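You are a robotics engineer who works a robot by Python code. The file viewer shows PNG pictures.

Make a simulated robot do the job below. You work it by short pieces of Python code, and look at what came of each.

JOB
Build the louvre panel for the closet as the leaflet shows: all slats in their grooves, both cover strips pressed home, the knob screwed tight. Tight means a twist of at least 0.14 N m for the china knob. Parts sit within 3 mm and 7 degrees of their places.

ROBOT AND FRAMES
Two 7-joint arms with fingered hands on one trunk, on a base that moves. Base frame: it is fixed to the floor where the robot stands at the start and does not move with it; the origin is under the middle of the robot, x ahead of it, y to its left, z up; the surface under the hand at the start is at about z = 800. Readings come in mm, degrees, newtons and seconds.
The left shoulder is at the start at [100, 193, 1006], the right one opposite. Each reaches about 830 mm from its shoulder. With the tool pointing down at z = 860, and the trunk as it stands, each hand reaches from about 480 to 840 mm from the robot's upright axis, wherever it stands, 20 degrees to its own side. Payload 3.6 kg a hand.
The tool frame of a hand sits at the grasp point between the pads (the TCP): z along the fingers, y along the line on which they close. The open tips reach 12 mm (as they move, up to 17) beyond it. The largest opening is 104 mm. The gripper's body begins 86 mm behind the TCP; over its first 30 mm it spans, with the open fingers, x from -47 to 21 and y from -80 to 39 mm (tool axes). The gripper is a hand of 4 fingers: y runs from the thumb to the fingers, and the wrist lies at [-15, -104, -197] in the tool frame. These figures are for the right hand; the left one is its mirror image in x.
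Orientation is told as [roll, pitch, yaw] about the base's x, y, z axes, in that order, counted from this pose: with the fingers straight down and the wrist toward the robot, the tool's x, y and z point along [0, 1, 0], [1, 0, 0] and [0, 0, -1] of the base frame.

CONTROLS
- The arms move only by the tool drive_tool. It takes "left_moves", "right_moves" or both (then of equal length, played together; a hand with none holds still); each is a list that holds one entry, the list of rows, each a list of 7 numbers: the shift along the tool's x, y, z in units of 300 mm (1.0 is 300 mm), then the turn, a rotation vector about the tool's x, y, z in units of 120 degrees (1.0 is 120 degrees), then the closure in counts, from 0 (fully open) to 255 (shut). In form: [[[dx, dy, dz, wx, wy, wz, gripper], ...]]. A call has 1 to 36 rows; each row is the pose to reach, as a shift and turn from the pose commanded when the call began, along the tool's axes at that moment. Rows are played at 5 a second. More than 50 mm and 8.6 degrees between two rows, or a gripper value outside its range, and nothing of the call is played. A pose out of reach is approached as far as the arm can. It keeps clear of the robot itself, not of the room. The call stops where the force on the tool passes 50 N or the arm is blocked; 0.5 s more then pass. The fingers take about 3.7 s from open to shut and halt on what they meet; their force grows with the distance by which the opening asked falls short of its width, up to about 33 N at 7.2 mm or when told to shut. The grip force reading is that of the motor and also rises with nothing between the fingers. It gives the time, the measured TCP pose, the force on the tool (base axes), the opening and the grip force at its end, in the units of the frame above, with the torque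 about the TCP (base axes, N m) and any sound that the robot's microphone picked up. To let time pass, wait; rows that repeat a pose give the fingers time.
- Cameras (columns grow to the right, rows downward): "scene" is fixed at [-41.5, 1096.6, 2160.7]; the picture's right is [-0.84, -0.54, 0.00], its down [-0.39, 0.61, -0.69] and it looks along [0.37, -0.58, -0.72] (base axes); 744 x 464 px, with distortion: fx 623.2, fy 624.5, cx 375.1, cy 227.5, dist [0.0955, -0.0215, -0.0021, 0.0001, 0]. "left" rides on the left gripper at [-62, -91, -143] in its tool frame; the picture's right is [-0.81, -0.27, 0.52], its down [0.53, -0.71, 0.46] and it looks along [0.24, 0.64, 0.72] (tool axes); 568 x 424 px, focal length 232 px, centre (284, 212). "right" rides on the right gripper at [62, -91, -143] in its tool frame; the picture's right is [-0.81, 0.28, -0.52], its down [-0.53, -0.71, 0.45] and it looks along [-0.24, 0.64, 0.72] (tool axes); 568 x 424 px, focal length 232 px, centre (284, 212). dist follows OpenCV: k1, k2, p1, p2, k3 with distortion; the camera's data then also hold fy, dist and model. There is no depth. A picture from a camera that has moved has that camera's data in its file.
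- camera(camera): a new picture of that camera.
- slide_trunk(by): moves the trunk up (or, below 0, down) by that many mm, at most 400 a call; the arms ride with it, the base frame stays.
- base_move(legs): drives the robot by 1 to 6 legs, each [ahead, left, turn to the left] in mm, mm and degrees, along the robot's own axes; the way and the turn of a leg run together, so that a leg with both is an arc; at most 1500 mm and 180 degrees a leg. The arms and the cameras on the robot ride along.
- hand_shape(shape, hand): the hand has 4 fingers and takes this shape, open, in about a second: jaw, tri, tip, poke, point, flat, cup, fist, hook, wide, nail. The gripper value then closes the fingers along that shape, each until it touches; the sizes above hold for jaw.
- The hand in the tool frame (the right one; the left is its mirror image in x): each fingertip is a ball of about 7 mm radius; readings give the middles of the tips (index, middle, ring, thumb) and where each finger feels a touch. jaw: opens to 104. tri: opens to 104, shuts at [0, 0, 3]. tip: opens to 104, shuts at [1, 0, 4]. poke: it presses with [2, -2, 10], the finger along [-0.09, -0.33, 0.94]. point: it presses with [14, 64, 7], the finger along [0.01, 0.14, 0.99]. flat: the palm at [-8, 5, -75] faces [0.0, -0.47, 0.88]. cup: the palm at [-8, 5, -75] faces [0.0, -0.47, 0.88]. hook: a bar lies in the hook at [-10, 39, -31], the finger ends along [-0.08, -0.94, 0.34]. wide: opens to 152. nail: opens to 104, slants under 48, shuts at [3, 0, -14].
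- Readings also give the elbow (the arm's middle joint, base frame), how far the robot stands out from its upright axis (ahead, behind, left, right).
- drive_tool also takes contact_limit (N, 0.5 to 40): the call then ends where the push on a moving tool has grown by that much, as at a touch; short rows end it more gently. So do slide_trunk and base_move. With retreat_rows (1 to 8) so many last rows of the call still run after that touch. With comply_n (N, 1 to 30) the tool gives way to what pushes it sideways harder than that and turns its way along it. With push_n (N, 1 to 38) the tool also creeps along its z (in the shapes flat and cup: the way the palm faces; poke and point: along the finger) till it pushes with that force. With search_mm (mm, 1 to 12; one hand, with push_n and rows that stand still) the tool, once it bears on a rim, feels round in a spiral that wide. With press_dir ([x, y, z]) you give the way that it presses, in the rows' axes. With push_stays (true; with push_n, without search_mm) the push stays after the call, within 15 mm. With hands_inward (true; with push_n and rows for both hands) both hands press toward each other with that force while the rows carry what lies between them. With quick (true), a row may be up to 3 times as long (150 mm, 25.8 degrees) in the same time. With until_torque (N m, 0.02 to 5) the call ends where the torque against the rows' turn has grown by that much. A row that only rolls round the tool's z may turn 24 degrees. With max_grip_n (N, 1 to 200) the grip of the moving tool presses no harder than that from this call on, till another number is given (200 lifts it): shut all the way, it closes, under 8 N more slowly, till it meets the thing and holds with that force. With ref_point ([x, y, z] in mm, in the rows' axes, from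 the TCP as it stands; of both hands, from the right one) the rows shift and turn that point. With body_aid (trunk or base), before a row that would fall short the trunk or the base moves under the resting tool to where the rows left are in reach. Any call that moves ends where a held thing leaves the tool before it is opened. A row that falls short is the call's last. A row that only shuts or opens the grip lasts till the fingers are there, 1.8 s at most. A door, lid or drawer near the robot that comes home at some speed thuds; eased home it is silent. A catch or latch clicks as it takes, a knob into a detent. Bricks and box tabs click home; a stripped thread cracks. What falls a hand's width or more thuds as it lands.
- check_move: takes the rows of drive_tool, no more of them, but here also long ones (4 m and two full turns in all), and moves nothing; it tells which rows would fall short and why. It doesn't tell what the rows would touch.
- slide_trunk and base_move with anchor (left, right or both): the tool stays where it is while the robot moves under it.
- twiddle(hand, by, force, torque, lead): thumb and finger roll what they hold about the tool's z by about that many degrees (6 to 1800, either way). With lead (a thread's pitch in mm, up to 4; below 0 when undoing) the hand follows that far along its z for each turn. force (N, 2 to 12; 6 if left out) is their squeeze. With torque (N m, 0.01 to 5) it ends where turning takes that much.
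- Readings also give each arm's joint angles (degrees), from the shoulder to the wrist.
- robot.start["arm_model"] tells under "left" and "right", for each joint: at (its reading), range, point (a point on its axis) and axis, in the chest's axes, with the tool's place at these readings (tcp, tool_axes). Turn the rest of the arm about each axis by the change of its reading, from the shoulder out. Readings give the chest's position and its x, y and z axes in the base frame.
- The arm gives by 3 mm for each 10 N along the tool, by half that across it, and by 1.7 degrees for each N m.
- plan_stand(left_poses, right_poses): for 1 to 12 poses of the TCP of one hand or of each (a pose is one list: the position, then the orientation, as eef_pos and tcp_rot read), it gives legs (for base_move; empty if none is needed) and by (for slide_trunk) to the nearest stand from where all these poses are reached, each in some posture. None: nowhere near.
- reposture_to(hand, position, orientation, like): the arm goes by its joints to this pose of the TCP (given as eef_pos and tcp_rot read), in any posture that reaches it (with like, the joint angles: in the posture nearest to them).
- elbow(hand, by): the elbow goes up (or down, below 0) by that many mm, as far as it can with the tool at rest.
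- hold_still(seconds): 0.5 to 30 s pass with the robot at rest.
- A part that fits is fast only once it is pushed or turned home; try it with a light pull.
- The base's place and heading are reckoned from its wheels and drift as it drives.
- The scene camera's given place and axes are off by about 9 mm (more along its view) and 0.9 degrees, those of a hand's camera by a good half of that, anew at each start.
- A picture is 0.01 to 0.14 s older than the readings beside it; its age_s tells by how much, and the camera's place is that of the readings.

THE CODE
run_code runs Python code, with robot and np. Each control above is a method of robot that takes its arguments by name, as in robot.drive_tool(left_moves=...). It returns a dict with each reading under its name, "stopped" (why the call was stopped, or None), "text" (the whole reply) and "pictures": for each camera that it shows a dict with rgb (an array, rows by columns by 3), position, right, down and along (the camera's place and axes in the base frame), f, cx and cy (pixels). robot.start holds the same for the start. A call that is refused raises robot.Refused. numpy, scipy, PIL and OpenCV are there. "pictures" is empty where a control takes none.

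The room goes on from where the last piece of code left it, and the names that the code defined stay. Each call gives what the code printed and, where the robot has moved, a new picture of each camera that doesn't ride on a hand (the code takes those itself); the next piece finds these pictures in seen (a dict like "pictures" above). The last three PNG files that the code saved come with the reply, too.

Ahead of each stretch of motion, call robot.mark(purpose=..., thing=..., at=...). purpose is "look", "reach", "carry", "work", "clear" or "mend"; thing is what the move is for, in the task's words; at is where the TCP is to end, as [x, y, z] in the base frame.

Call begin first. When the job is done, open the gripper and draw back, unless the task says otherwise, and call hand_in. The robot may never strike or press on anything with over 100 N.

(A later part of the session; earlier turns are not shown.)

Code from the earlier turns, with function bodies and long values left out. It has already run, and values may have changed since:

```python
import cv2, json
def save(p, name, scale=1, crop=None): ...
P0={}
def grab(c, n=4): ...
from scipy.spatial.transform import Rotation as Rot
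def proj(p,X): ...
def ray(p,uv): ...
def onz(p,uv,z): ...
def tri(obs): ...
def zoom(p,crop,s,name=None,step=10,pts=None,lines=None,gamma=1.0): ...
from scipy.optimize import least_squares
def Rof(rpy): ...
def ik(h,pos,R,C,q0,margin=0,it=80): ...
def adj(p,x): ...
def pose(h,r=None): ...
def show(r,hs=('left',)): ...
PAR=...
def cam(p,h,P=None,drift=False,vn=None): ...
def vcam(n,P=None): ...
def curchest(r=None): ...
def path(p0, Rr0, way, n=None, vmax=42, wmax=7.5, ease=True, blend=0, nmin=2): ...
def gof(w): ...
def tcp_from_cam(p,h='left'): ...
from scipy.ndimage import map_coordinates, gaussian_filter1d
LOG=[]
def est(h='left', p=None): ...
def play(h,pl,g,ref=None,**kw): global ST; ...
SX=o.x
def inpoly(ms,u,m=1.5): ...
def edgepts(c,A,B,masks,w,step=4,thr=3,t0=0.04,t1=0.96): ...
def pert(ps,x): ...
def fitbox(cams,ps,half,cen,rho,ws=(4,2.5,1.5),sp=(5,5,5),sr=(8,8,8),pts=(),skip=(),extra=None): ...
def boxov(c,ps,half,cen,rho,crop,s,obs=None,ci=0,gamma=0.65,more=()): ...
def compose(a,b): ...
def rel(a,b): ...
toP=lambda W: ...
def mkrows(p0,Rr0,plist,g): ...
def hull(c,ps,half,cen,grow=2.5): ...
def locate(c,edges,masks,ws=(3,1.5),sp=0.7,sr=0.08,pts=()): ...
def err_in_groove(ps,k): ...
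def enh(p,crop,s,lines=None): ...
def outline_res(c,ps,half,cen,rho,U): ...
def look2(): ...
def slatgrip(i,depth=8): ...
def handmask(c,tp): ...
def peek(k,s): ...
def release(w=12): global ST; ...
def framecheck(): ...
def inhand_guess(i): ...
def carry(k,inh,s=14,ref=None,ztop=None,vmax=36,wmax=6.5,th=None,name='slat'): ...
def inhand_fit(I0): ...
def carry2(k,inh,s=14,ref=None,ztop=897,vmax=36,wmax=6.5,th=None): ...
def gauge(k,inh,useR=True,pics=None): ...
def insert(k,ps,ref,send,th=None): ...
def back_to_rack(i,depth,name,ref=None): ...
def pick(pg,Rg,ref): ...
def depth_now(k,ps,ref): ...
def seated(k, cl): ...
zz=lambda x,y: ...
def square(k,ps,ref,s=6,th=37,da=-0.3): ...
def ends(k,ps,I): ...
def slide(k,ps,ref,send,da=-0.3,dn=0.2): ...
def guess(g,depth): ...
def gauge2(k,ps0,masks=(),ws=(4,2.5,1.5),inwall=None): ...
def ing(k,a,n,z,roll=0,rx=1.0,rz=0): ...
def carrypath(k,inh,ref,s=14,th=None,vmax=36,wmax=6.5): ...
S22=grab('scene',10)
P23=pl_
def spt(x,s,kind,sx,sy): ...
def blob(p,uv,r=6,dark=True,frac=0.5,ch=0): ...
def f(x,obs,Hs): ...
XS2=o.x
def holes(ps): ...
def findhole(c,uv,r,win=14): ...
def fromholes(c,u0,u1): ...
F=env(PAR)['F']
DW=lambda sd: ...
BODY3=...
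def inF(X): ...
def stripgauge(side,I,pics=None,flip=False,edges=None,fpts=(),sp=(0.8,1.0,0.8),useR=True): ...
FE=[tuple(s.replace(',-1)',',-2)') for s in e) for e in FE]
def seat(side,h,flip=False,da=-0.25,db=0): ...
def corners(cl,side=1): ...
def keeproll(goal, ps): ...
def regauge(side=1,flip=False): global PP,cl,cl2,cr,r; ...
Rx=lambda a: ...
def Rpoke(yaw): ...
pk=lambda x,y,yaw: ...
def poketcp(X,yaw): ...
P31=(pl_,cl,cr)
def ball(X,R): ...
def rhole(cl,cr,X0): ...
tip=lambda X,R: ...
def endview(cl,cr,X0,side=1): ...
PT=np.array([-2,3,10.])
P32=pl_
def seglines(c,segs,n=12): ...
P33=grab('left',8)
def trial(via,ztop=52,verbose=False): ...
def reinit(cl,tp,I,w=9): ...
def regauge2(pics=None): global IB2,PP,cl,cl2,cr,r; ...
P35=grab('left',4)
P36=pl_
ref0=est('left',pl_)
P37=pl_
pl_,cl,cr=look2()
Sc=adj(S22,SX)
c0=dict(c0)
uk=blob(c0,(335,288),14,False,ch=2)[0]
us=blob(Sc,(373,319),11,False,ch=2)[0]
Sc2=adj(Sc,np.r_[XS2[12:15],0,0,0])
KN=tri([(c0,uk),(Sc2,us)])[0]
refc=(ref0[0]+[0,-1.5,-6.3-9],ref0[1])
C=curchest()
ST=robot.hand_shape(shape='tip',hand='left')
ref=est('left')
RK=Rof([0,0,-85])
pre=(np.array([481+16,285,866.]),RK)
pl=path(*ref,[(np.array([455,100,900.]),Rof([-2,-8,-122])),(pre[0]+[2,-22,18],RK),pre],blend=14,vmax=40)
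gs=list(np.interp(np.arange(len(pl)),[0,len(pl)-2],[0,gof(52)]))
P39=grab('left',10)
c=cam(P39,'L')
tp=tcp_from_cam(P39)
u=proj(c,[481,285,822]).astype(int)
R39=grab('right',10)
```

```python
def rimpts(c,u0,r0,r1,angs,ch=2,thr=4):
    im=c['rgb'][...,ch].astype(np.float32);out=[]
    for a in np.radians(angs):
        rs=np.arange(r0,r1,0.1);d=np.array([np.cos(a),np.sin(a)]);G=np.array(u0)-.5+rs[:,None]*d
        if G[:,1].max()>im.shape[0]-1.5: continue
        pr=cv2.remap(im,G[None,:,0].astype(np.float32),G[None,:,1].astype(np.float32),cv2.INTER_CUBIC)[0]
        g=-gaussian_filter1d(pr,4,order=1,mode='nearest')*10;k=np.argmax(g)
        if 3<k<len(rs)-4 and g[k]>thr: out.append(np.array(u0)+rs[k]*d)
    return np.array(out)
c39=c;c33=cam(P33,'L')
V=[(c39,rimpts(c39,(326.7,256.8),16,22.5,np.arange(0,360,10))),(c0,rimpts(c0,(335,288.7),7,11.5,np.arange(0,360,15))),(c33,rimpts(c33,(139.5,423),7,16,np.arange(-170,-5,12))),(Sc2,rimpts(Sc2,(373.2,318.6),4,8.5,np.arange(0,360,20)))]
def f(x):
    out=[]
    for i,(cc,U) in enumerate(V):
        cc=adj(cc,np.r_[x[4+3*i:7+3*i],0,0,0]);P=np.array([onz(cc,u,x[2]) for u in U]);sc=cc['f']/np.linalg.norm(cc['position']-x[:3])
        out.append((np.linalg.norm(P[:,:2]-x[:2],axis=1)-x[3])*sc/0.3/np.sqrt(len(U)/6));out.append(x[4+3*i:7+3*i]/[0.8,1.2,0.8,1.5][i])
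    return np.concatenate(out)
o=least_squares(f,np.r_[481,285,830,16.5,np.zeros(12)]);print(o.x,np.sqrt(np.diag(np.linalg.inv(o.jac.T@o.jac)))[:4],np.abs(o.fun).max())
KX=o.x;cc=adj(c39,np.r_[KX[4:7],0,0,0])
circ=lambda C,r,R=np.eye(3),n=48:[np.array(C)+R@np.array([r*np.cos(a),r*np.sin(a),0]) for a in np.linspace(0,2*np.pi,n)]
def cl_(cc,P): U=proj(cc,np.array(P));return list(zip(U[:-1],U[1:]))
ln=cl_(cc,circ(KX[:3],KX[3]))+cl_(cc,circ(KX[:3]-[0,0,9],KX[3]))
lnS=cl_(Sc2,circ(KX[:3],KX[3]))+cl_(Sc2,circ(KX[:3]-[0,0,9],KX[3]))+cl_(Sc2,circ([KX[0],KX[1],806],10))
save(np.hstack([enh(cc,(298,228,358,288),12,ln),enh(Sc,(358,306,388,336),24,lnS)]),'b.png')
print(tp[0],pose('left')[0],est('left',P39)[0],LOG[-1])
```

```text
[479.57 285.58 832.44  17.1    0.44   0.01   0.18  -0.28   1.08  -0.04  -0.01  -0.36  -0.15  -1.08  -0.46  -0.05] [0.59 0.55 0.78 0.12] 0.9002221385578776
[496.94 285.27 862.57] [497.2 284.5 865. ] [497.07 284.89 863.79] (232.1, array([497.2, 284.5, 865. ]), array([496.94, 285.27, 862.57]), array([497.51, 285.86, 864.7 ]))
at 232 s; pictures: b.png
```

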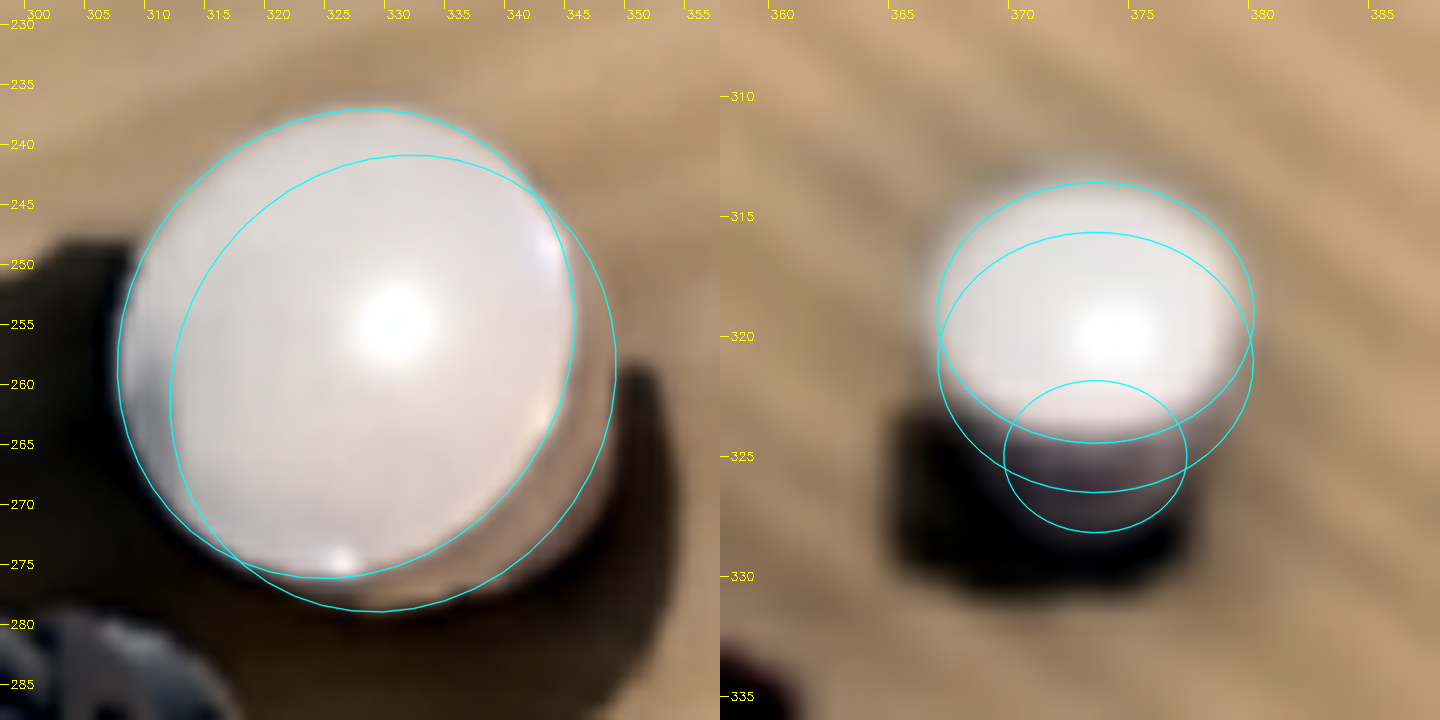

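```python
KC=np.array([KX[0],KX[1],KX[2]]);KR=KX[3]
ref=(tp[0]+KX[4:7],tp[1]);gK=KC-[0,0,4.3]-RK@np.array([-0.3,-0.5,3.4])
pl=path(*ref,[(gK+[0.5,0,17],RK),(gK,RK)],n=5,blend=6,ease=True)
play('left',pl,[gof(w) for w in(50,48,46,44,43)],ref)
def knobfit(cc,C0,angs,masks=(),R=np.eye(3),fixz=None):
    for it in range(2):
        u0=proj(cc,C0);U=[]
        for a in angs:
            P=proj(cc,np.array(circ(C0,KR,R,180)))-u0;k=np.argmin(np.abs((np.degrees(np.arctan2(P[:,1],P[:,0]))-a+180)%360-180));rr=np.linalg.norm(P[k]);w=(4,2)[it]
            U+=[u for u in rimpts(cc,u0,rr-w,rr+w,[a]) if not inpoly(masks,u)]
        def f(x):
            out=[]
            for u in U:
                v=ray(cc,u);t=((x-cc['position'])@R[:,2])/(v@R[:,2]);e=(np.linalg.norm(cc['position']+t*v-x)-KR)/0.25;out.append(np.sign(e)*np.sqrt(np.log1p(e*e)))
            return np.r_[out,(x[2]-(fixz or C0[2]))/0.01]
        C0=least_squares(f,C0).x
    return C0,U
P40=grab('left',8);c=cam(P40,'L');tp=tcp_from_cam(P40);print(tp[0]-gK,pose('left')[0]-gK)
K1,U=knobfit(c,KC,np.arange(-100,60,8));print(K1,rel(tp,(K1,np.eye(3)))[0])
save(zoom(c,(255,205,345,305),10,None,10,pts=U,lines=cl_(c,circ(K1,KR))),'a.png')
```

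```text
t 233.6 stopped None
left [481.1, 284.1, 833.8] [-0.1, 0.5, -84.7] F [1.1, -1.3, -0.5] T [0.02, 0.03, -0.02] w 42.9 gf 0.0
   q [133.9, 124.1, -87.8, 96.0, 123.4, -91.6, -78.6] elb [199.2, 376.4, 993.8] tips [[-0.4, 29.0, 3.3], [9.5, -4.7, -46.5], [25.1, -6.5, -55.9], [0.7, -29.2, 2.3]]
   left joints allow a turn about the tool's z of : [110.0, -220.0]
[0.76 0.27 2.14] [ 1.19 -1.01  2.26]
[479.81 284.86 832.44] [-0.91  0.45  1.24]
at 234 s; pictures: scene, a.png
```

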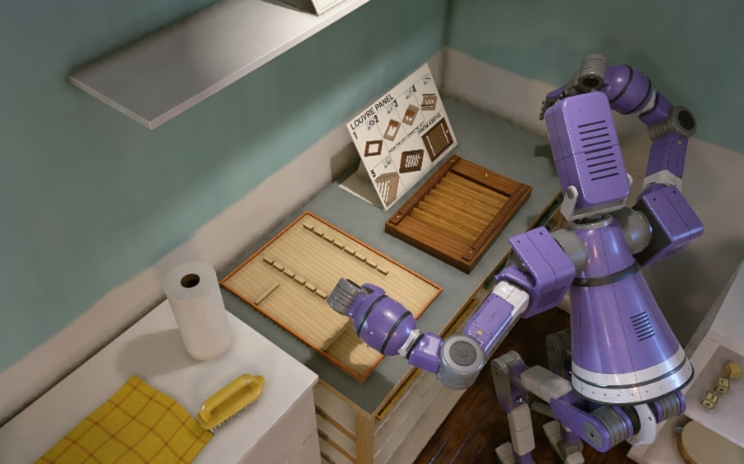

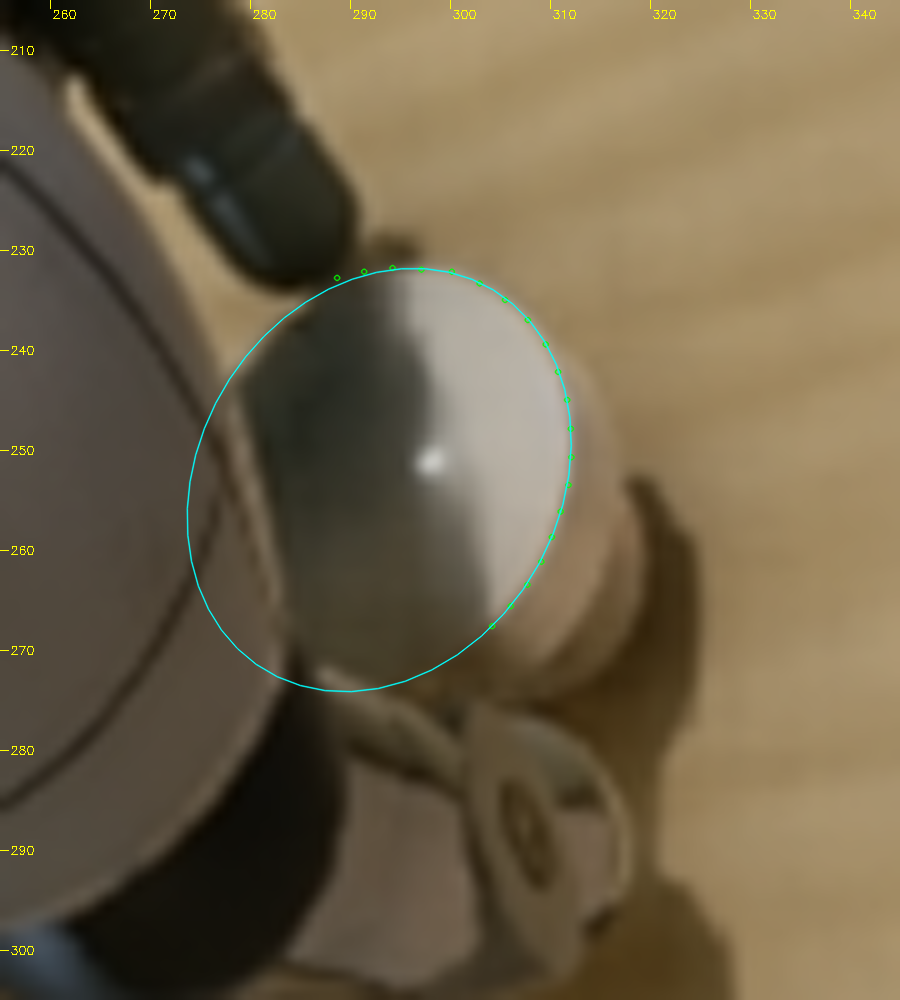

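```python
g2=tp[0]+tp[1]@np.array([-0.8,0.7,2.1])
play('left',[(g2,RK)]*4,[gof(41),gof(38),255,255],tp,max_grip_n=8)
P41=grab('left',8);c=cam(P41,'L');tp=tcp_from_cam(P41);print(tp[0]-gK,pose('left')[0]-gK)
K1,U=knobfit(c,KC,np.arange(-80,50,6));print(K1,rel(tp,(K1,np.eye(3)))[0])
save(zoom(c,(255,205,345,305),10,None,10,pts=U,lines=cl_(c,circ(K1,KR))+cl_(c,circ(K1-[0,0,8],KR))+cl_(c,circ(K1-[0,0,26.4],11.5))),'a.png')
```

```text
t 235.7 stopped None
left [479.9, 285.2, 831.1] [0.1, -0.3, -84.7] F [0.7, 0.4, 0.7] T [0.01, -0.01, 0.01] w 31.0 gf 8.0
   q [134.3, 124.5, -88.4, 96.0, 123.8, -91.2, -79.2] elb [199.5, 375.3, 988.9] tips [[-0.4, 20.9, 3.8], [8.9, -4.0, -53.8], [25.2, -7.1, -61.5], [-0.1, -21.7, 2.9]]
   left_mean force : [0.05, -0.14, 0.06]
   left_touch : [[-0.5, 16.7, 4.2], None, None, [1.3, -17.0, 3.0]]
   right_mean force : [0.09, 0.03, -0.12]
   left joints allow a turn about the tool's z of : [110.0, -220.0]
[-0.16 -0.95  1.07] [-0.01  0.09 -0.44]
[480.33 282.33 832.44] [0.41 1.87 0.18]
at 236 s; pictures: scene, a.png
```

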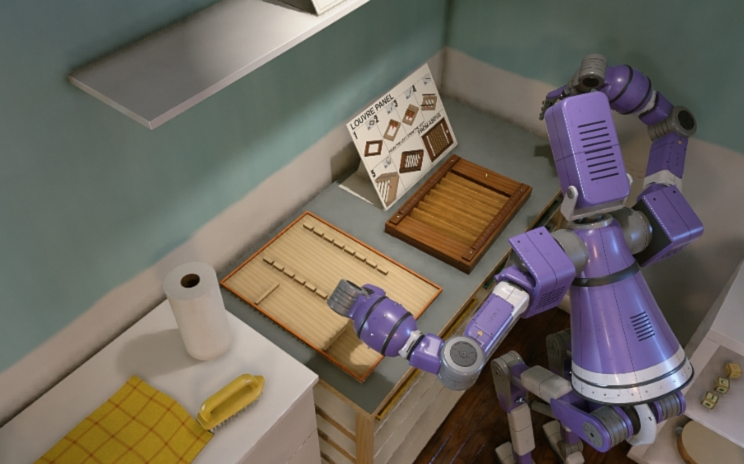

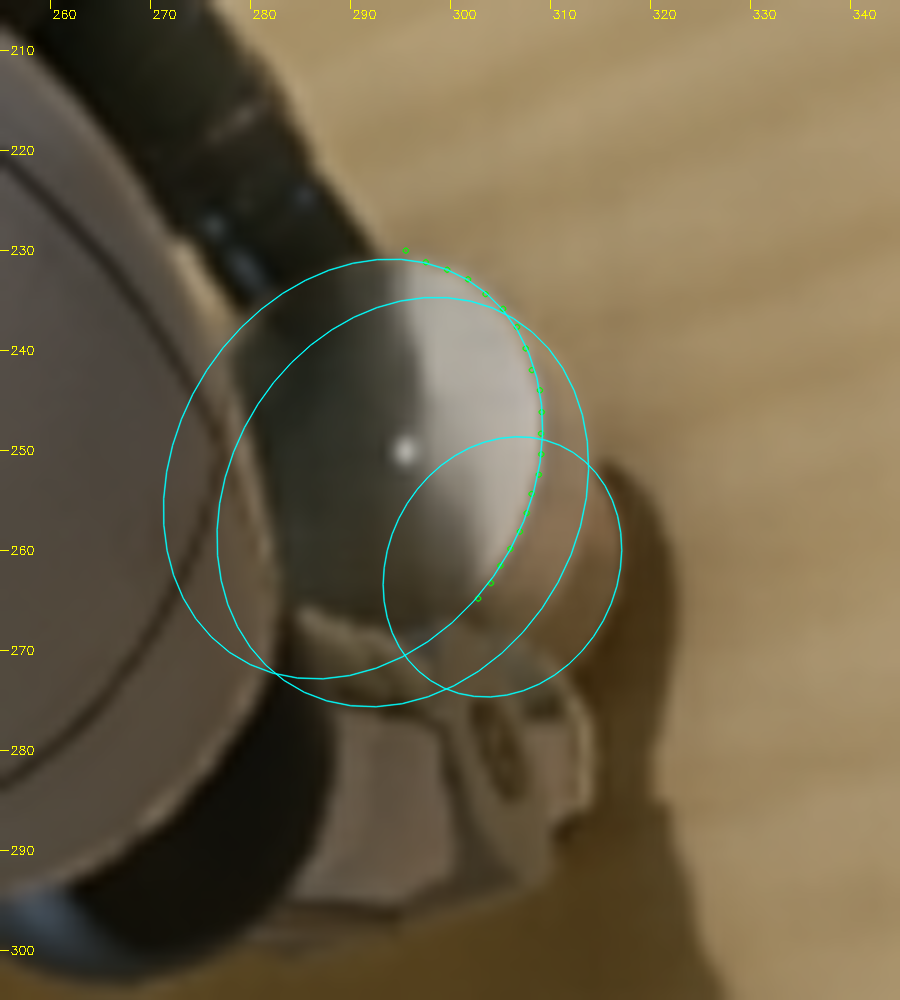

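```python
IK_=np.array([-0.5,0.5,-2.0]);KH=26.4
ref=est('left',P41);SCW=F(0,PAR['Bs'],PAR['hs'])
end=(SCW+[0,0,17+KH]-RK@IK_,RK)
st=(ref[0]+[0,0,9],ref[1])
pl=[(ref[0]+[0,0,3],ref[1]),st]+path(*st,[(ref[0]+[2,-8,66],RK),(np.array([525,60,903.]),RK),(np.array([525,-120,905.]),RK),(end[0]+[1,8,17],RK),end],blend=16,vmax=42)
robot.mark(purpose='carry',thing='knob',at=(end[0]-[0,0,22]).tolist())
play('left',pl,255,ref);print(len(pl),end[0])
pl_,cl,cr=look2();P42=(pl_,cl,cr);tp=tcp_from_cam(pl_);K0=tp[0]+tp[1]@IK_;print(tp[0])
def kl(cc,K,R=np.eye(3)): return cl_(cc,circ(K,KR,R))+cl_(cc,circ(K-R[:,2]*KH,11.5,R))+[(proj(cc,SCW),proj(cc,SCW-[0,0,11]))]
def kview(cl,cr,K,R=np.eye(3)):
    u=proj(cr,K).astype(int)
    save(np.vstack([np.hstack([enh(cl,(262,218,342,298),8,kl(cl,K,R) if o_ else None),enh(cr,(u[0]-32,u[1]-24,u[0]+32,u[1]+40),10,kl(cr,K,R) if o_ else None)]) for o_ in(0,1)]),'a.png')
kview(cl,cr,K0)
zoom(cl,(0,0,568,424),2,'b.png',50,gamma=0.7)
```

```text
t 240.7 stopped None
left [486.3, -381.3, 889.7] [-0.1, 0.3, -85.1] F [0.3, -0.1, 0.1] T [-0.01, 0.01, -0.02] w 30.1 gf 8.1
   q [131.9, 26.7, -82.2, 90.7, 87.1, -63.6, 11.9] elb [492.4, 8.3, 1039.5] tips [[0.4, 21.5, 3.7], [8.3, -3.2, -58.0], [25.0, -4.4, -66.0], [0.9, -22.9, 2.6]]
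   left_touch : [[-1.1, 17.0, 3.3], None, None, [1.1, -17.1, 2.9]]
   left joints allow a turn about the tool's z of : [80.0, -150.0]
23 [ 485.16 -379.93  889.14]
[ 483.91 -380.49  890.26]
at 241 s; pictures: scene, a.png, b.png
```

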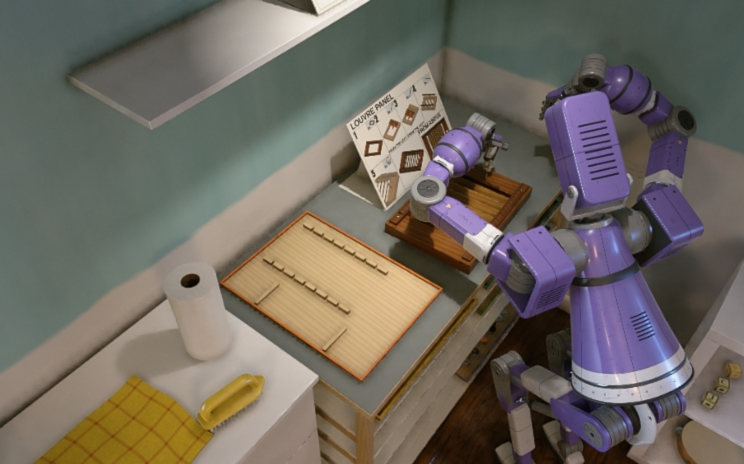

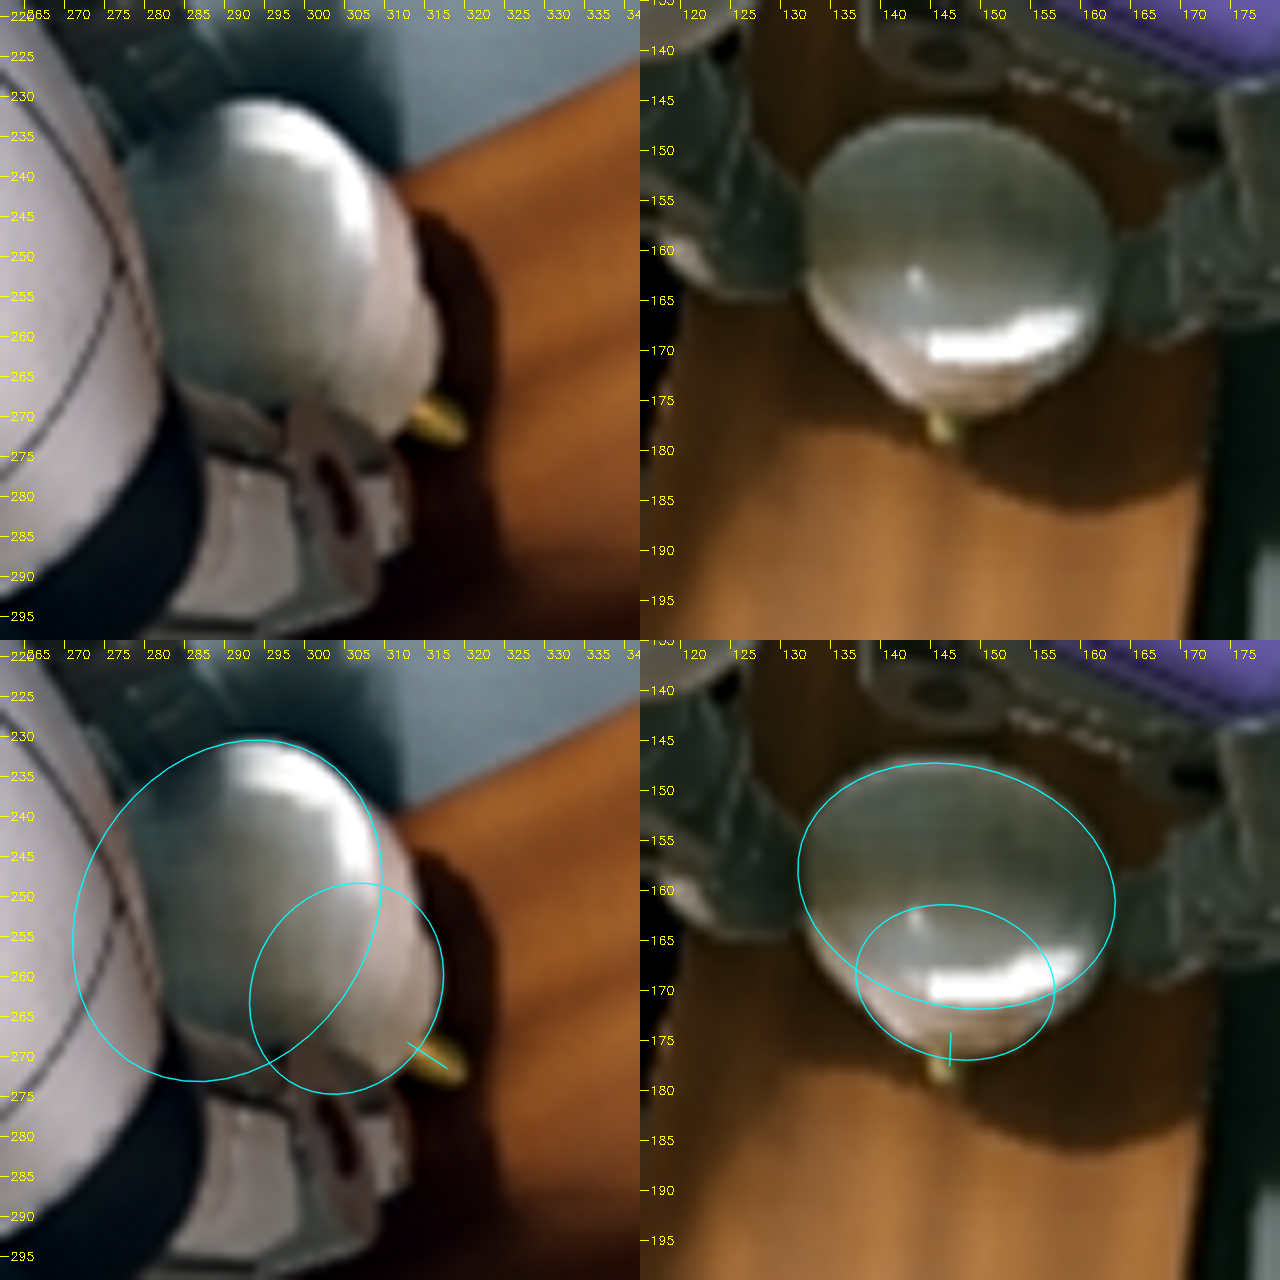

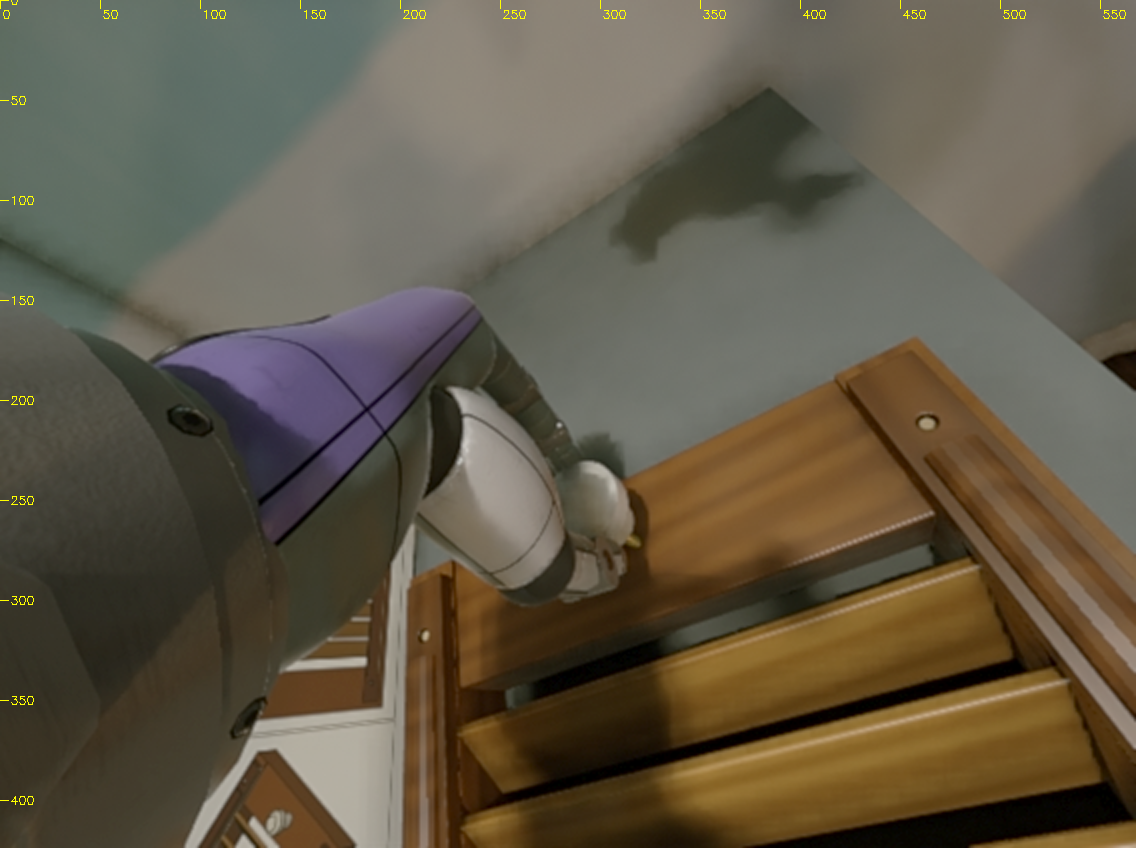

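```python
d1=blob(cl,(463.7,211.7),7,False,ch=2)[0];d2=blob(cl,(212.5,318),5,False,ch=2)[0];print(d1,d2)
KM=[[272,225],[320,225],[325,300],[272,305]]
cl2,segs=locate(cl,[FE[6],FE[2],FE[3],('F(-Ao,-Bo)','F(-Ao,-80)'),('F(Ai,-Bi,-2)','F(-Ai,-Bi,-2)')],[BODY3,KM],sp=1.0,sr=0.07,pts=[('F(-123.5,-159.5,8.3)',d1),('F(Ad,-Bd,8.3)',d2)])
tp2=(tp[0]+cl2['position']-cl['position'],tp[1])
print('screw base',inF(onz(cl2,(318.0,271.7),PAR['fz']-2)))
def ringpts(cc,C0,rad,angs,w=2,ch=2):
    u0=proj(cc,C0);P=proj(cc,np.array(circ(C0,rad,n=240)))-u0;U=[]
    for a in angs:
        k=np.argmin(np.abs((np.degrees(np.arctan2(P[:,1],P[:,0]))-a+180)%360-180));rr=np.linalg.norm(P[k]);U+=list(rimpts(cc,u0,rr-w,rr+w,[a],ch=ch,thr=2.5))
    return np.array(U)
def knobpose(cl2,cr,K0,tp2):
    ob=[(cl2,0,ringpts(cl2,K0,KR,np.arange(-95,35,8))),(cr,0,ringpts(cr,K0,KR,np.r_[np.arange(-160,-15,10),np.arange(50,100,10)])),(cl2,1,ringpts(cl2,K0-[0,0,KH],11.3,np.arange(-15,40,6))),(cr,1,ringpts(cr,K0-[0,0,KH],11.3,np.r_[np.arange(50,92,7),np.arange(115,150,7)]))]
    def f(x):
        n=np.array([x[3],x[4],1.]);n/=np.linalg.norm(n);out=[]
        for cc,kk,U in ob:
            C0=x[:3]-n*KH*kk
            for u in U:
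                v=ray(cc,u);t=((C0-cc['position'])@n)/(v@n);e=(np.linalg.norm(cc['position']+t*v-C0)-x[5+kk])/0.3;out.append(np.sign(e)*np.sqrt(np.log1p(e*e))/np.sqrt(len(U)/5))
        return np.r_[out,(x[2]-K0[2])/1.5,x[3:5]/0.08,(x[6]-11.3)/0.7]
    o=least_squares(f,np.r_[K0,0,0,KR,11.3]);x=o.x;n=np.array([x[3],x[4],1.]);n/=np.linalg.norm(n)
    print('rim-screw',x[:3]-SCW,'foot-screw',x[:3]-n*KH-SCW,'tilt deg',np.degrees(x[3:5]),'radii',x[5:],'sd',np.sqrt(np.diag(np.linalg.inv(o.jac.T@o.jac))),'in hand',rel(tp2,(x[:3],np.eye(3)))[0])
    return x,n
x,n=knobpose(cl2,cr,tp2[0]+tp2[1]@IK_,tp2)
Rk=Rot.from_rotvec(np.cross([0,0,1],n)).as_matrix();KR_=KR;KR=x[5];kview(cl2,cr,x[:3],Rk)
# the screw in earlier close pictures
ims=[]
for p_ in(P31[0],P36,P23,P35):
    cc=cam(p_,'L')
    try: cc,_=locate(cc,[FE[6],FE[8],FE[2],FE[3]],[BODY3],sp=0.9,sr=0.07)
    except Exception as e: print(e)
    u=proj(cc,SCW-[0,0,5]).astype(int);ims.append(enh(cc,(u[0]-14,u[1]-14,u[0]+14,u[1]+14),13,cl_(cc,circ(SCW,2))+cl_(cc,circ(SCW-[0,0,11],2))))
save(np.hstack(ims),'b.png')
```

```text
[463.55 211.91] [212.89 317.94]
  cam fix [ 0.27 -0.15 -0.79  0.01 -0.04 -0.05] n 114 med 0.15
screw base [  -0.04 -165.32   -2.  ]
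rim-screw [-0.24 -0.53 44.04] foot-screw [-0.54 -0.28 17.64] tilt deg [ 0.65 -0.56] radii [17.39 11.49] sd [0.38 0.34 0.66 0.03 0.02 0.3  0.52] in hand [ 0.25  0.39 -2.3 ]
  cam fix [ 0.02  0.67 -0.09  0.01 -0.   -0.01] n 262 med 0.1
  cam fix [-0.04 -1.41  0.1  -0.   -0.01 -0.04] n 48 med 0.3
  cam fix [-0.04 -1.18 -1.09  0.02 -0.02 -0.01] n 62 med 0.11
  cam fix [-0.01 -0.25 -0.72  0.01 -0.04 -0.06] n 75 med 0.19
at 241 s; pictures: a.png, b.png
```

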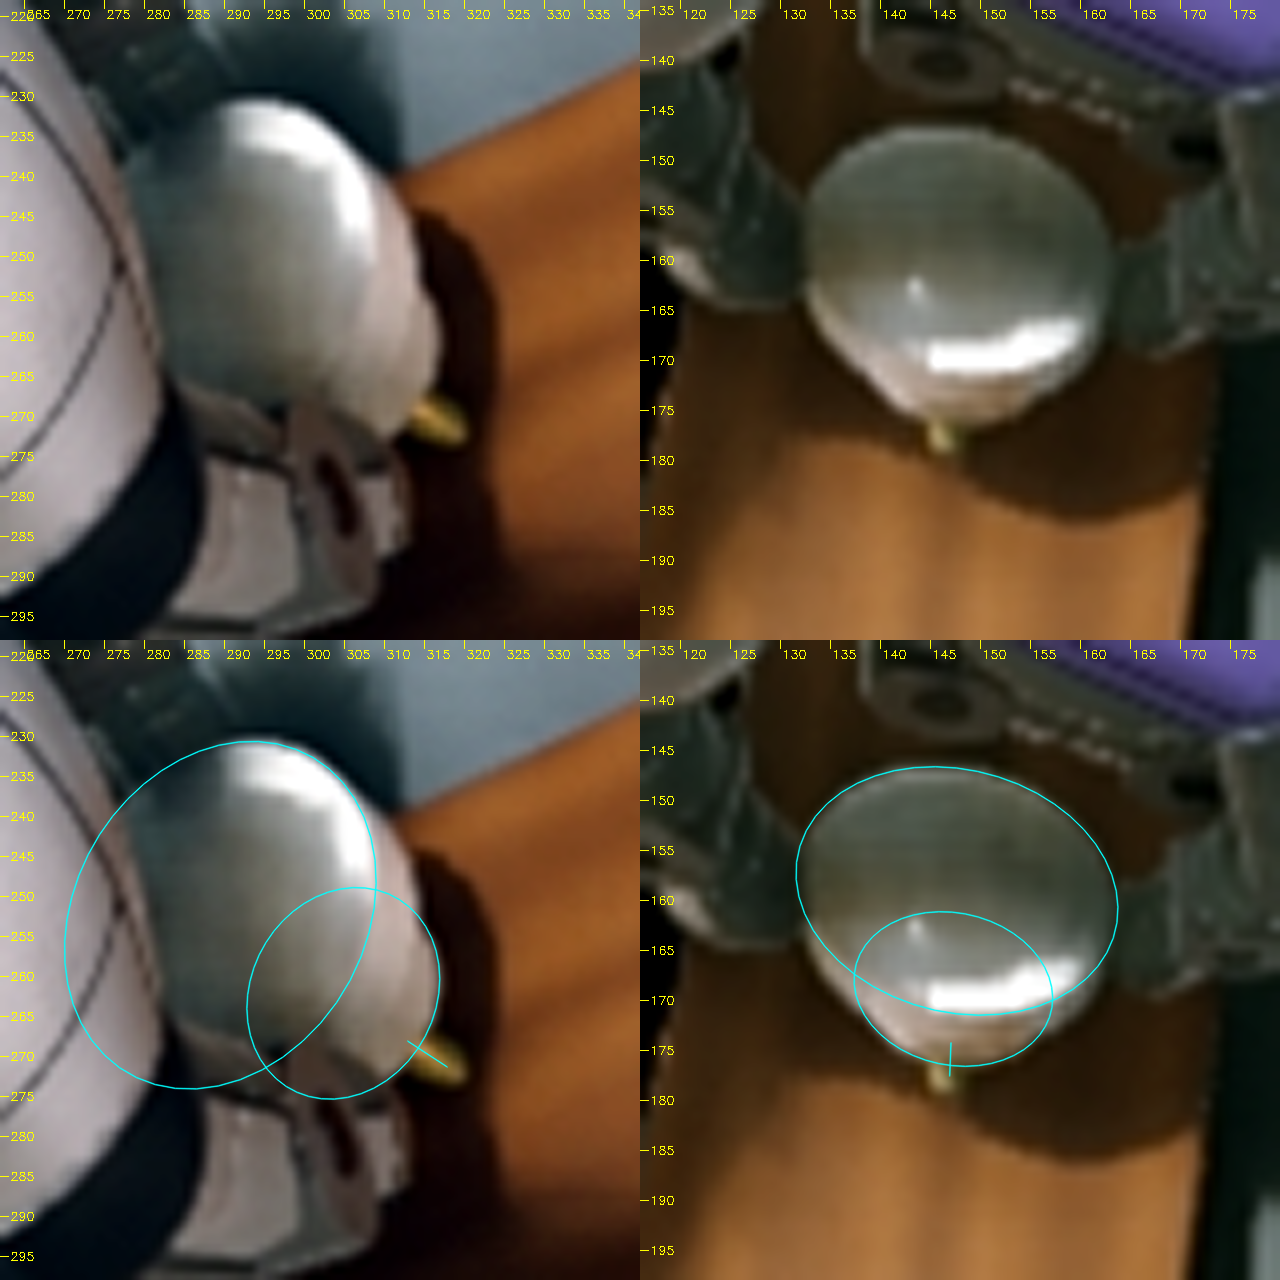

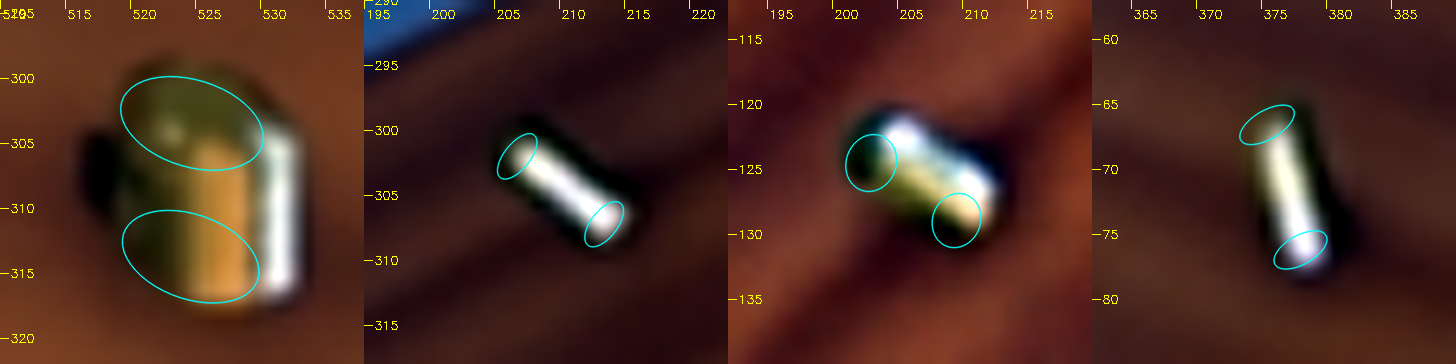

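```python
IK_=rel(tp2,(x[:3],np.eye(3)))[0];KR=17.2;ref=tp2
play('left',[(ref[0]+np.array([0.4,0.4,-14.5])*s,ref[1]) for s in(0.35,0.75,1)],255,ref)
def kgauge():
    global pl_,cl,cr,cl2,tp2,x,n
    pl_,cl,cr=look2();tp=tcp_from_cam(pl_)
    d1=blob(cl,proj(cl,F(-123.5,-159.5,8.3)),8,False,ch=2)[0];d2=blob(cl,proj(cl,F(123.4,-159.4,8.3)),6,False,ch=2)[0]
    cl2,segs=locate(cl,[FE[6],FE[2],FE[3],('F(-Ao,-Bo)','F(-Ao,-80)'),FE[8]],[BODY3,KM],sp=1.0,sr=0.07,pts=[('F(-123.5,-159.5,8.3)',d1),('F(Ad,-Bd,8.3)',d2)])
    tp2=(tp[0]+cl2['position']-cl['position'],tp[1]);print('tcp-screw',tp2[0]-SCW,'dowel px',blob(cr,(125.6,263.4),5,False,ch=2)[0])
    x,n=knobpose(cl2,cr,tp2[0]+tp2[1]@IK_,tp2);kview(cl2,cr,x[:3],Rot.from_rotvec(np.cross([0,0,1],n)).as_matrix())
kgauge()
```

```text
t 241.6 stopped None
left [484.9, -379.3, 875.6] [-0.1, 0.2, -85.1] F [0.8, -0.7, -1.0] T [0.01, -0.02, 0.01] w 30.1 gf 8.1
   q [130.4, 27.2, -82.7, 91.6, 85.6, -62.4, 12.2] elb [492.2, 12.9, 1029.6] tips [[0.4, 21.5, 3.7], [8.3, -3.2, -58.0], [25.0, -4.4, -66.0], [0.9, -22.9, 2.6]]
   left_touch : [[-1.3, 16.6, 3.8], None, None, [1.9, -17.9, 3.3]]
   left joints allow a turn about the tool's z of : [80.0, -150.0]
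  cam fix [-0.69  0.68  0.3   0.01 -0.03 -0.04] n 112 med 0.18
tcp-screw [-0.17  1.06 27.28] dowel px [125.77 263.15]
rim-screw [ 0.14  0.61 29.68] foot-screw [0.11 1.22 3.29] tilt deg [ 0.07 -1.31] radii [17.39 11.54] sd [0.37 0.36 0.68 0.03 0.02 0.29 0.51] in hand [ 0.26  0.46 -2.41]
at 242 s; pictures: scene, a.png
```

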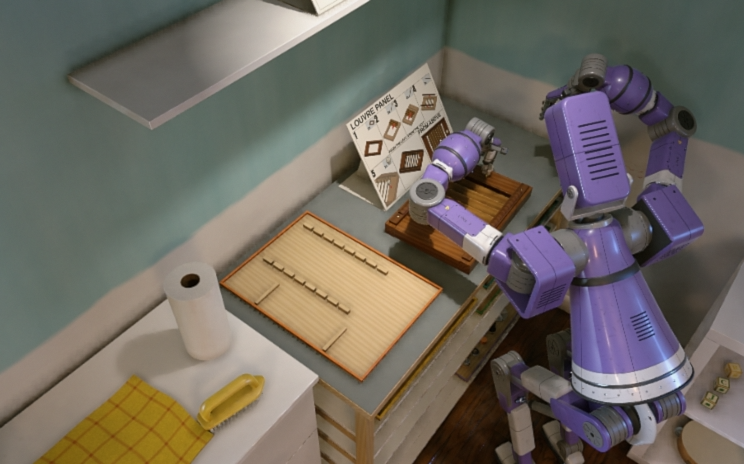

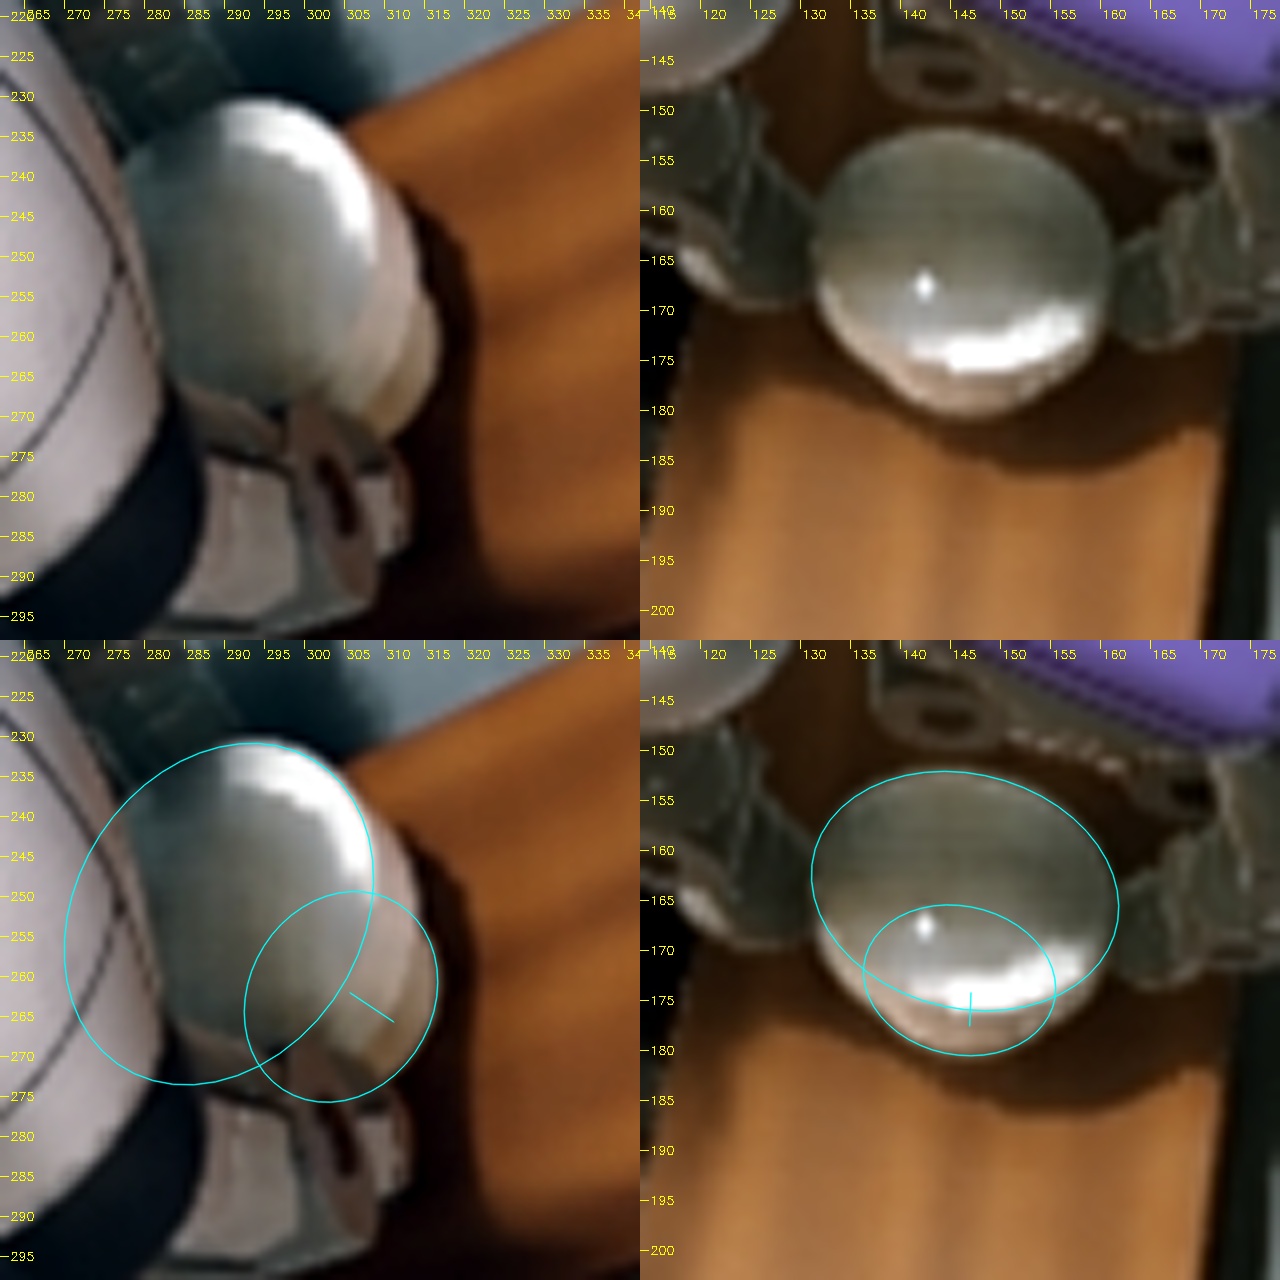

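```python
ref=tp2
play('left',[(ref[0]+np.array([-0.1,-0.95,-dz]),ref[1]) for dz in(1.5,3,4.5,6,7.5,9,10.5,12,13.5,15)],255,ref,contact_limit=3.5)
kgauge()
```

```text
t 243.8 stopped stopped in row 8 (left hand): the force on the tool changed by as much as was asked; the commanded pose now lies on the row's line, as far along as the tool got
left [484.8, -381.8, 865.4] [-0.1, 0.2, -85.1] F [-0.2, 0.6, -0.2] T [0.0, 0.0, 0.03] w 31.1 gf 8.2
   q [129.4, 27.2, -82.9, 91.8, 84.6, -61.7, 12.4] elb [492.2, 10.7, 1024.1] tips [[0.9, 21.4, 3.8], [8.3, -3.2, -58.0], [25.0, -4.4, -66.0], [-0.1, -22.3, 3.8]]
   left_touch : [[-1.0, 18.0, 4.5], None, None, [0.8, -17.2, 3.2]]
   left joints allow a turn about the tool's z of : [80.0, -150.0]
   stopped in row 8 (left hand) : the force on the tool changed by as much as was asked; the commanded pose now lies on the row's line, as far along as the tool got
  cam fix [ 0.21 -0.26 -0.16 -0.   -0.04 -0.06] n 115 med 0.2
tcp-screw [-0.45  0.18 17.8 ] dowel px [125.8  263.21]
rim-screw [-0.11 -0.04 20.55] foot-screw [-0.21  0.56 -5.84] tilt deg [ 0.22 -1.29] radii [17.42 11.51] sd [0.37 0.31 0.66 0.03 0.02 0.26 0.5 ] in hand [ 0.32  0.24 -2.75]
at 244 s; pictures: scene, a.png
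```

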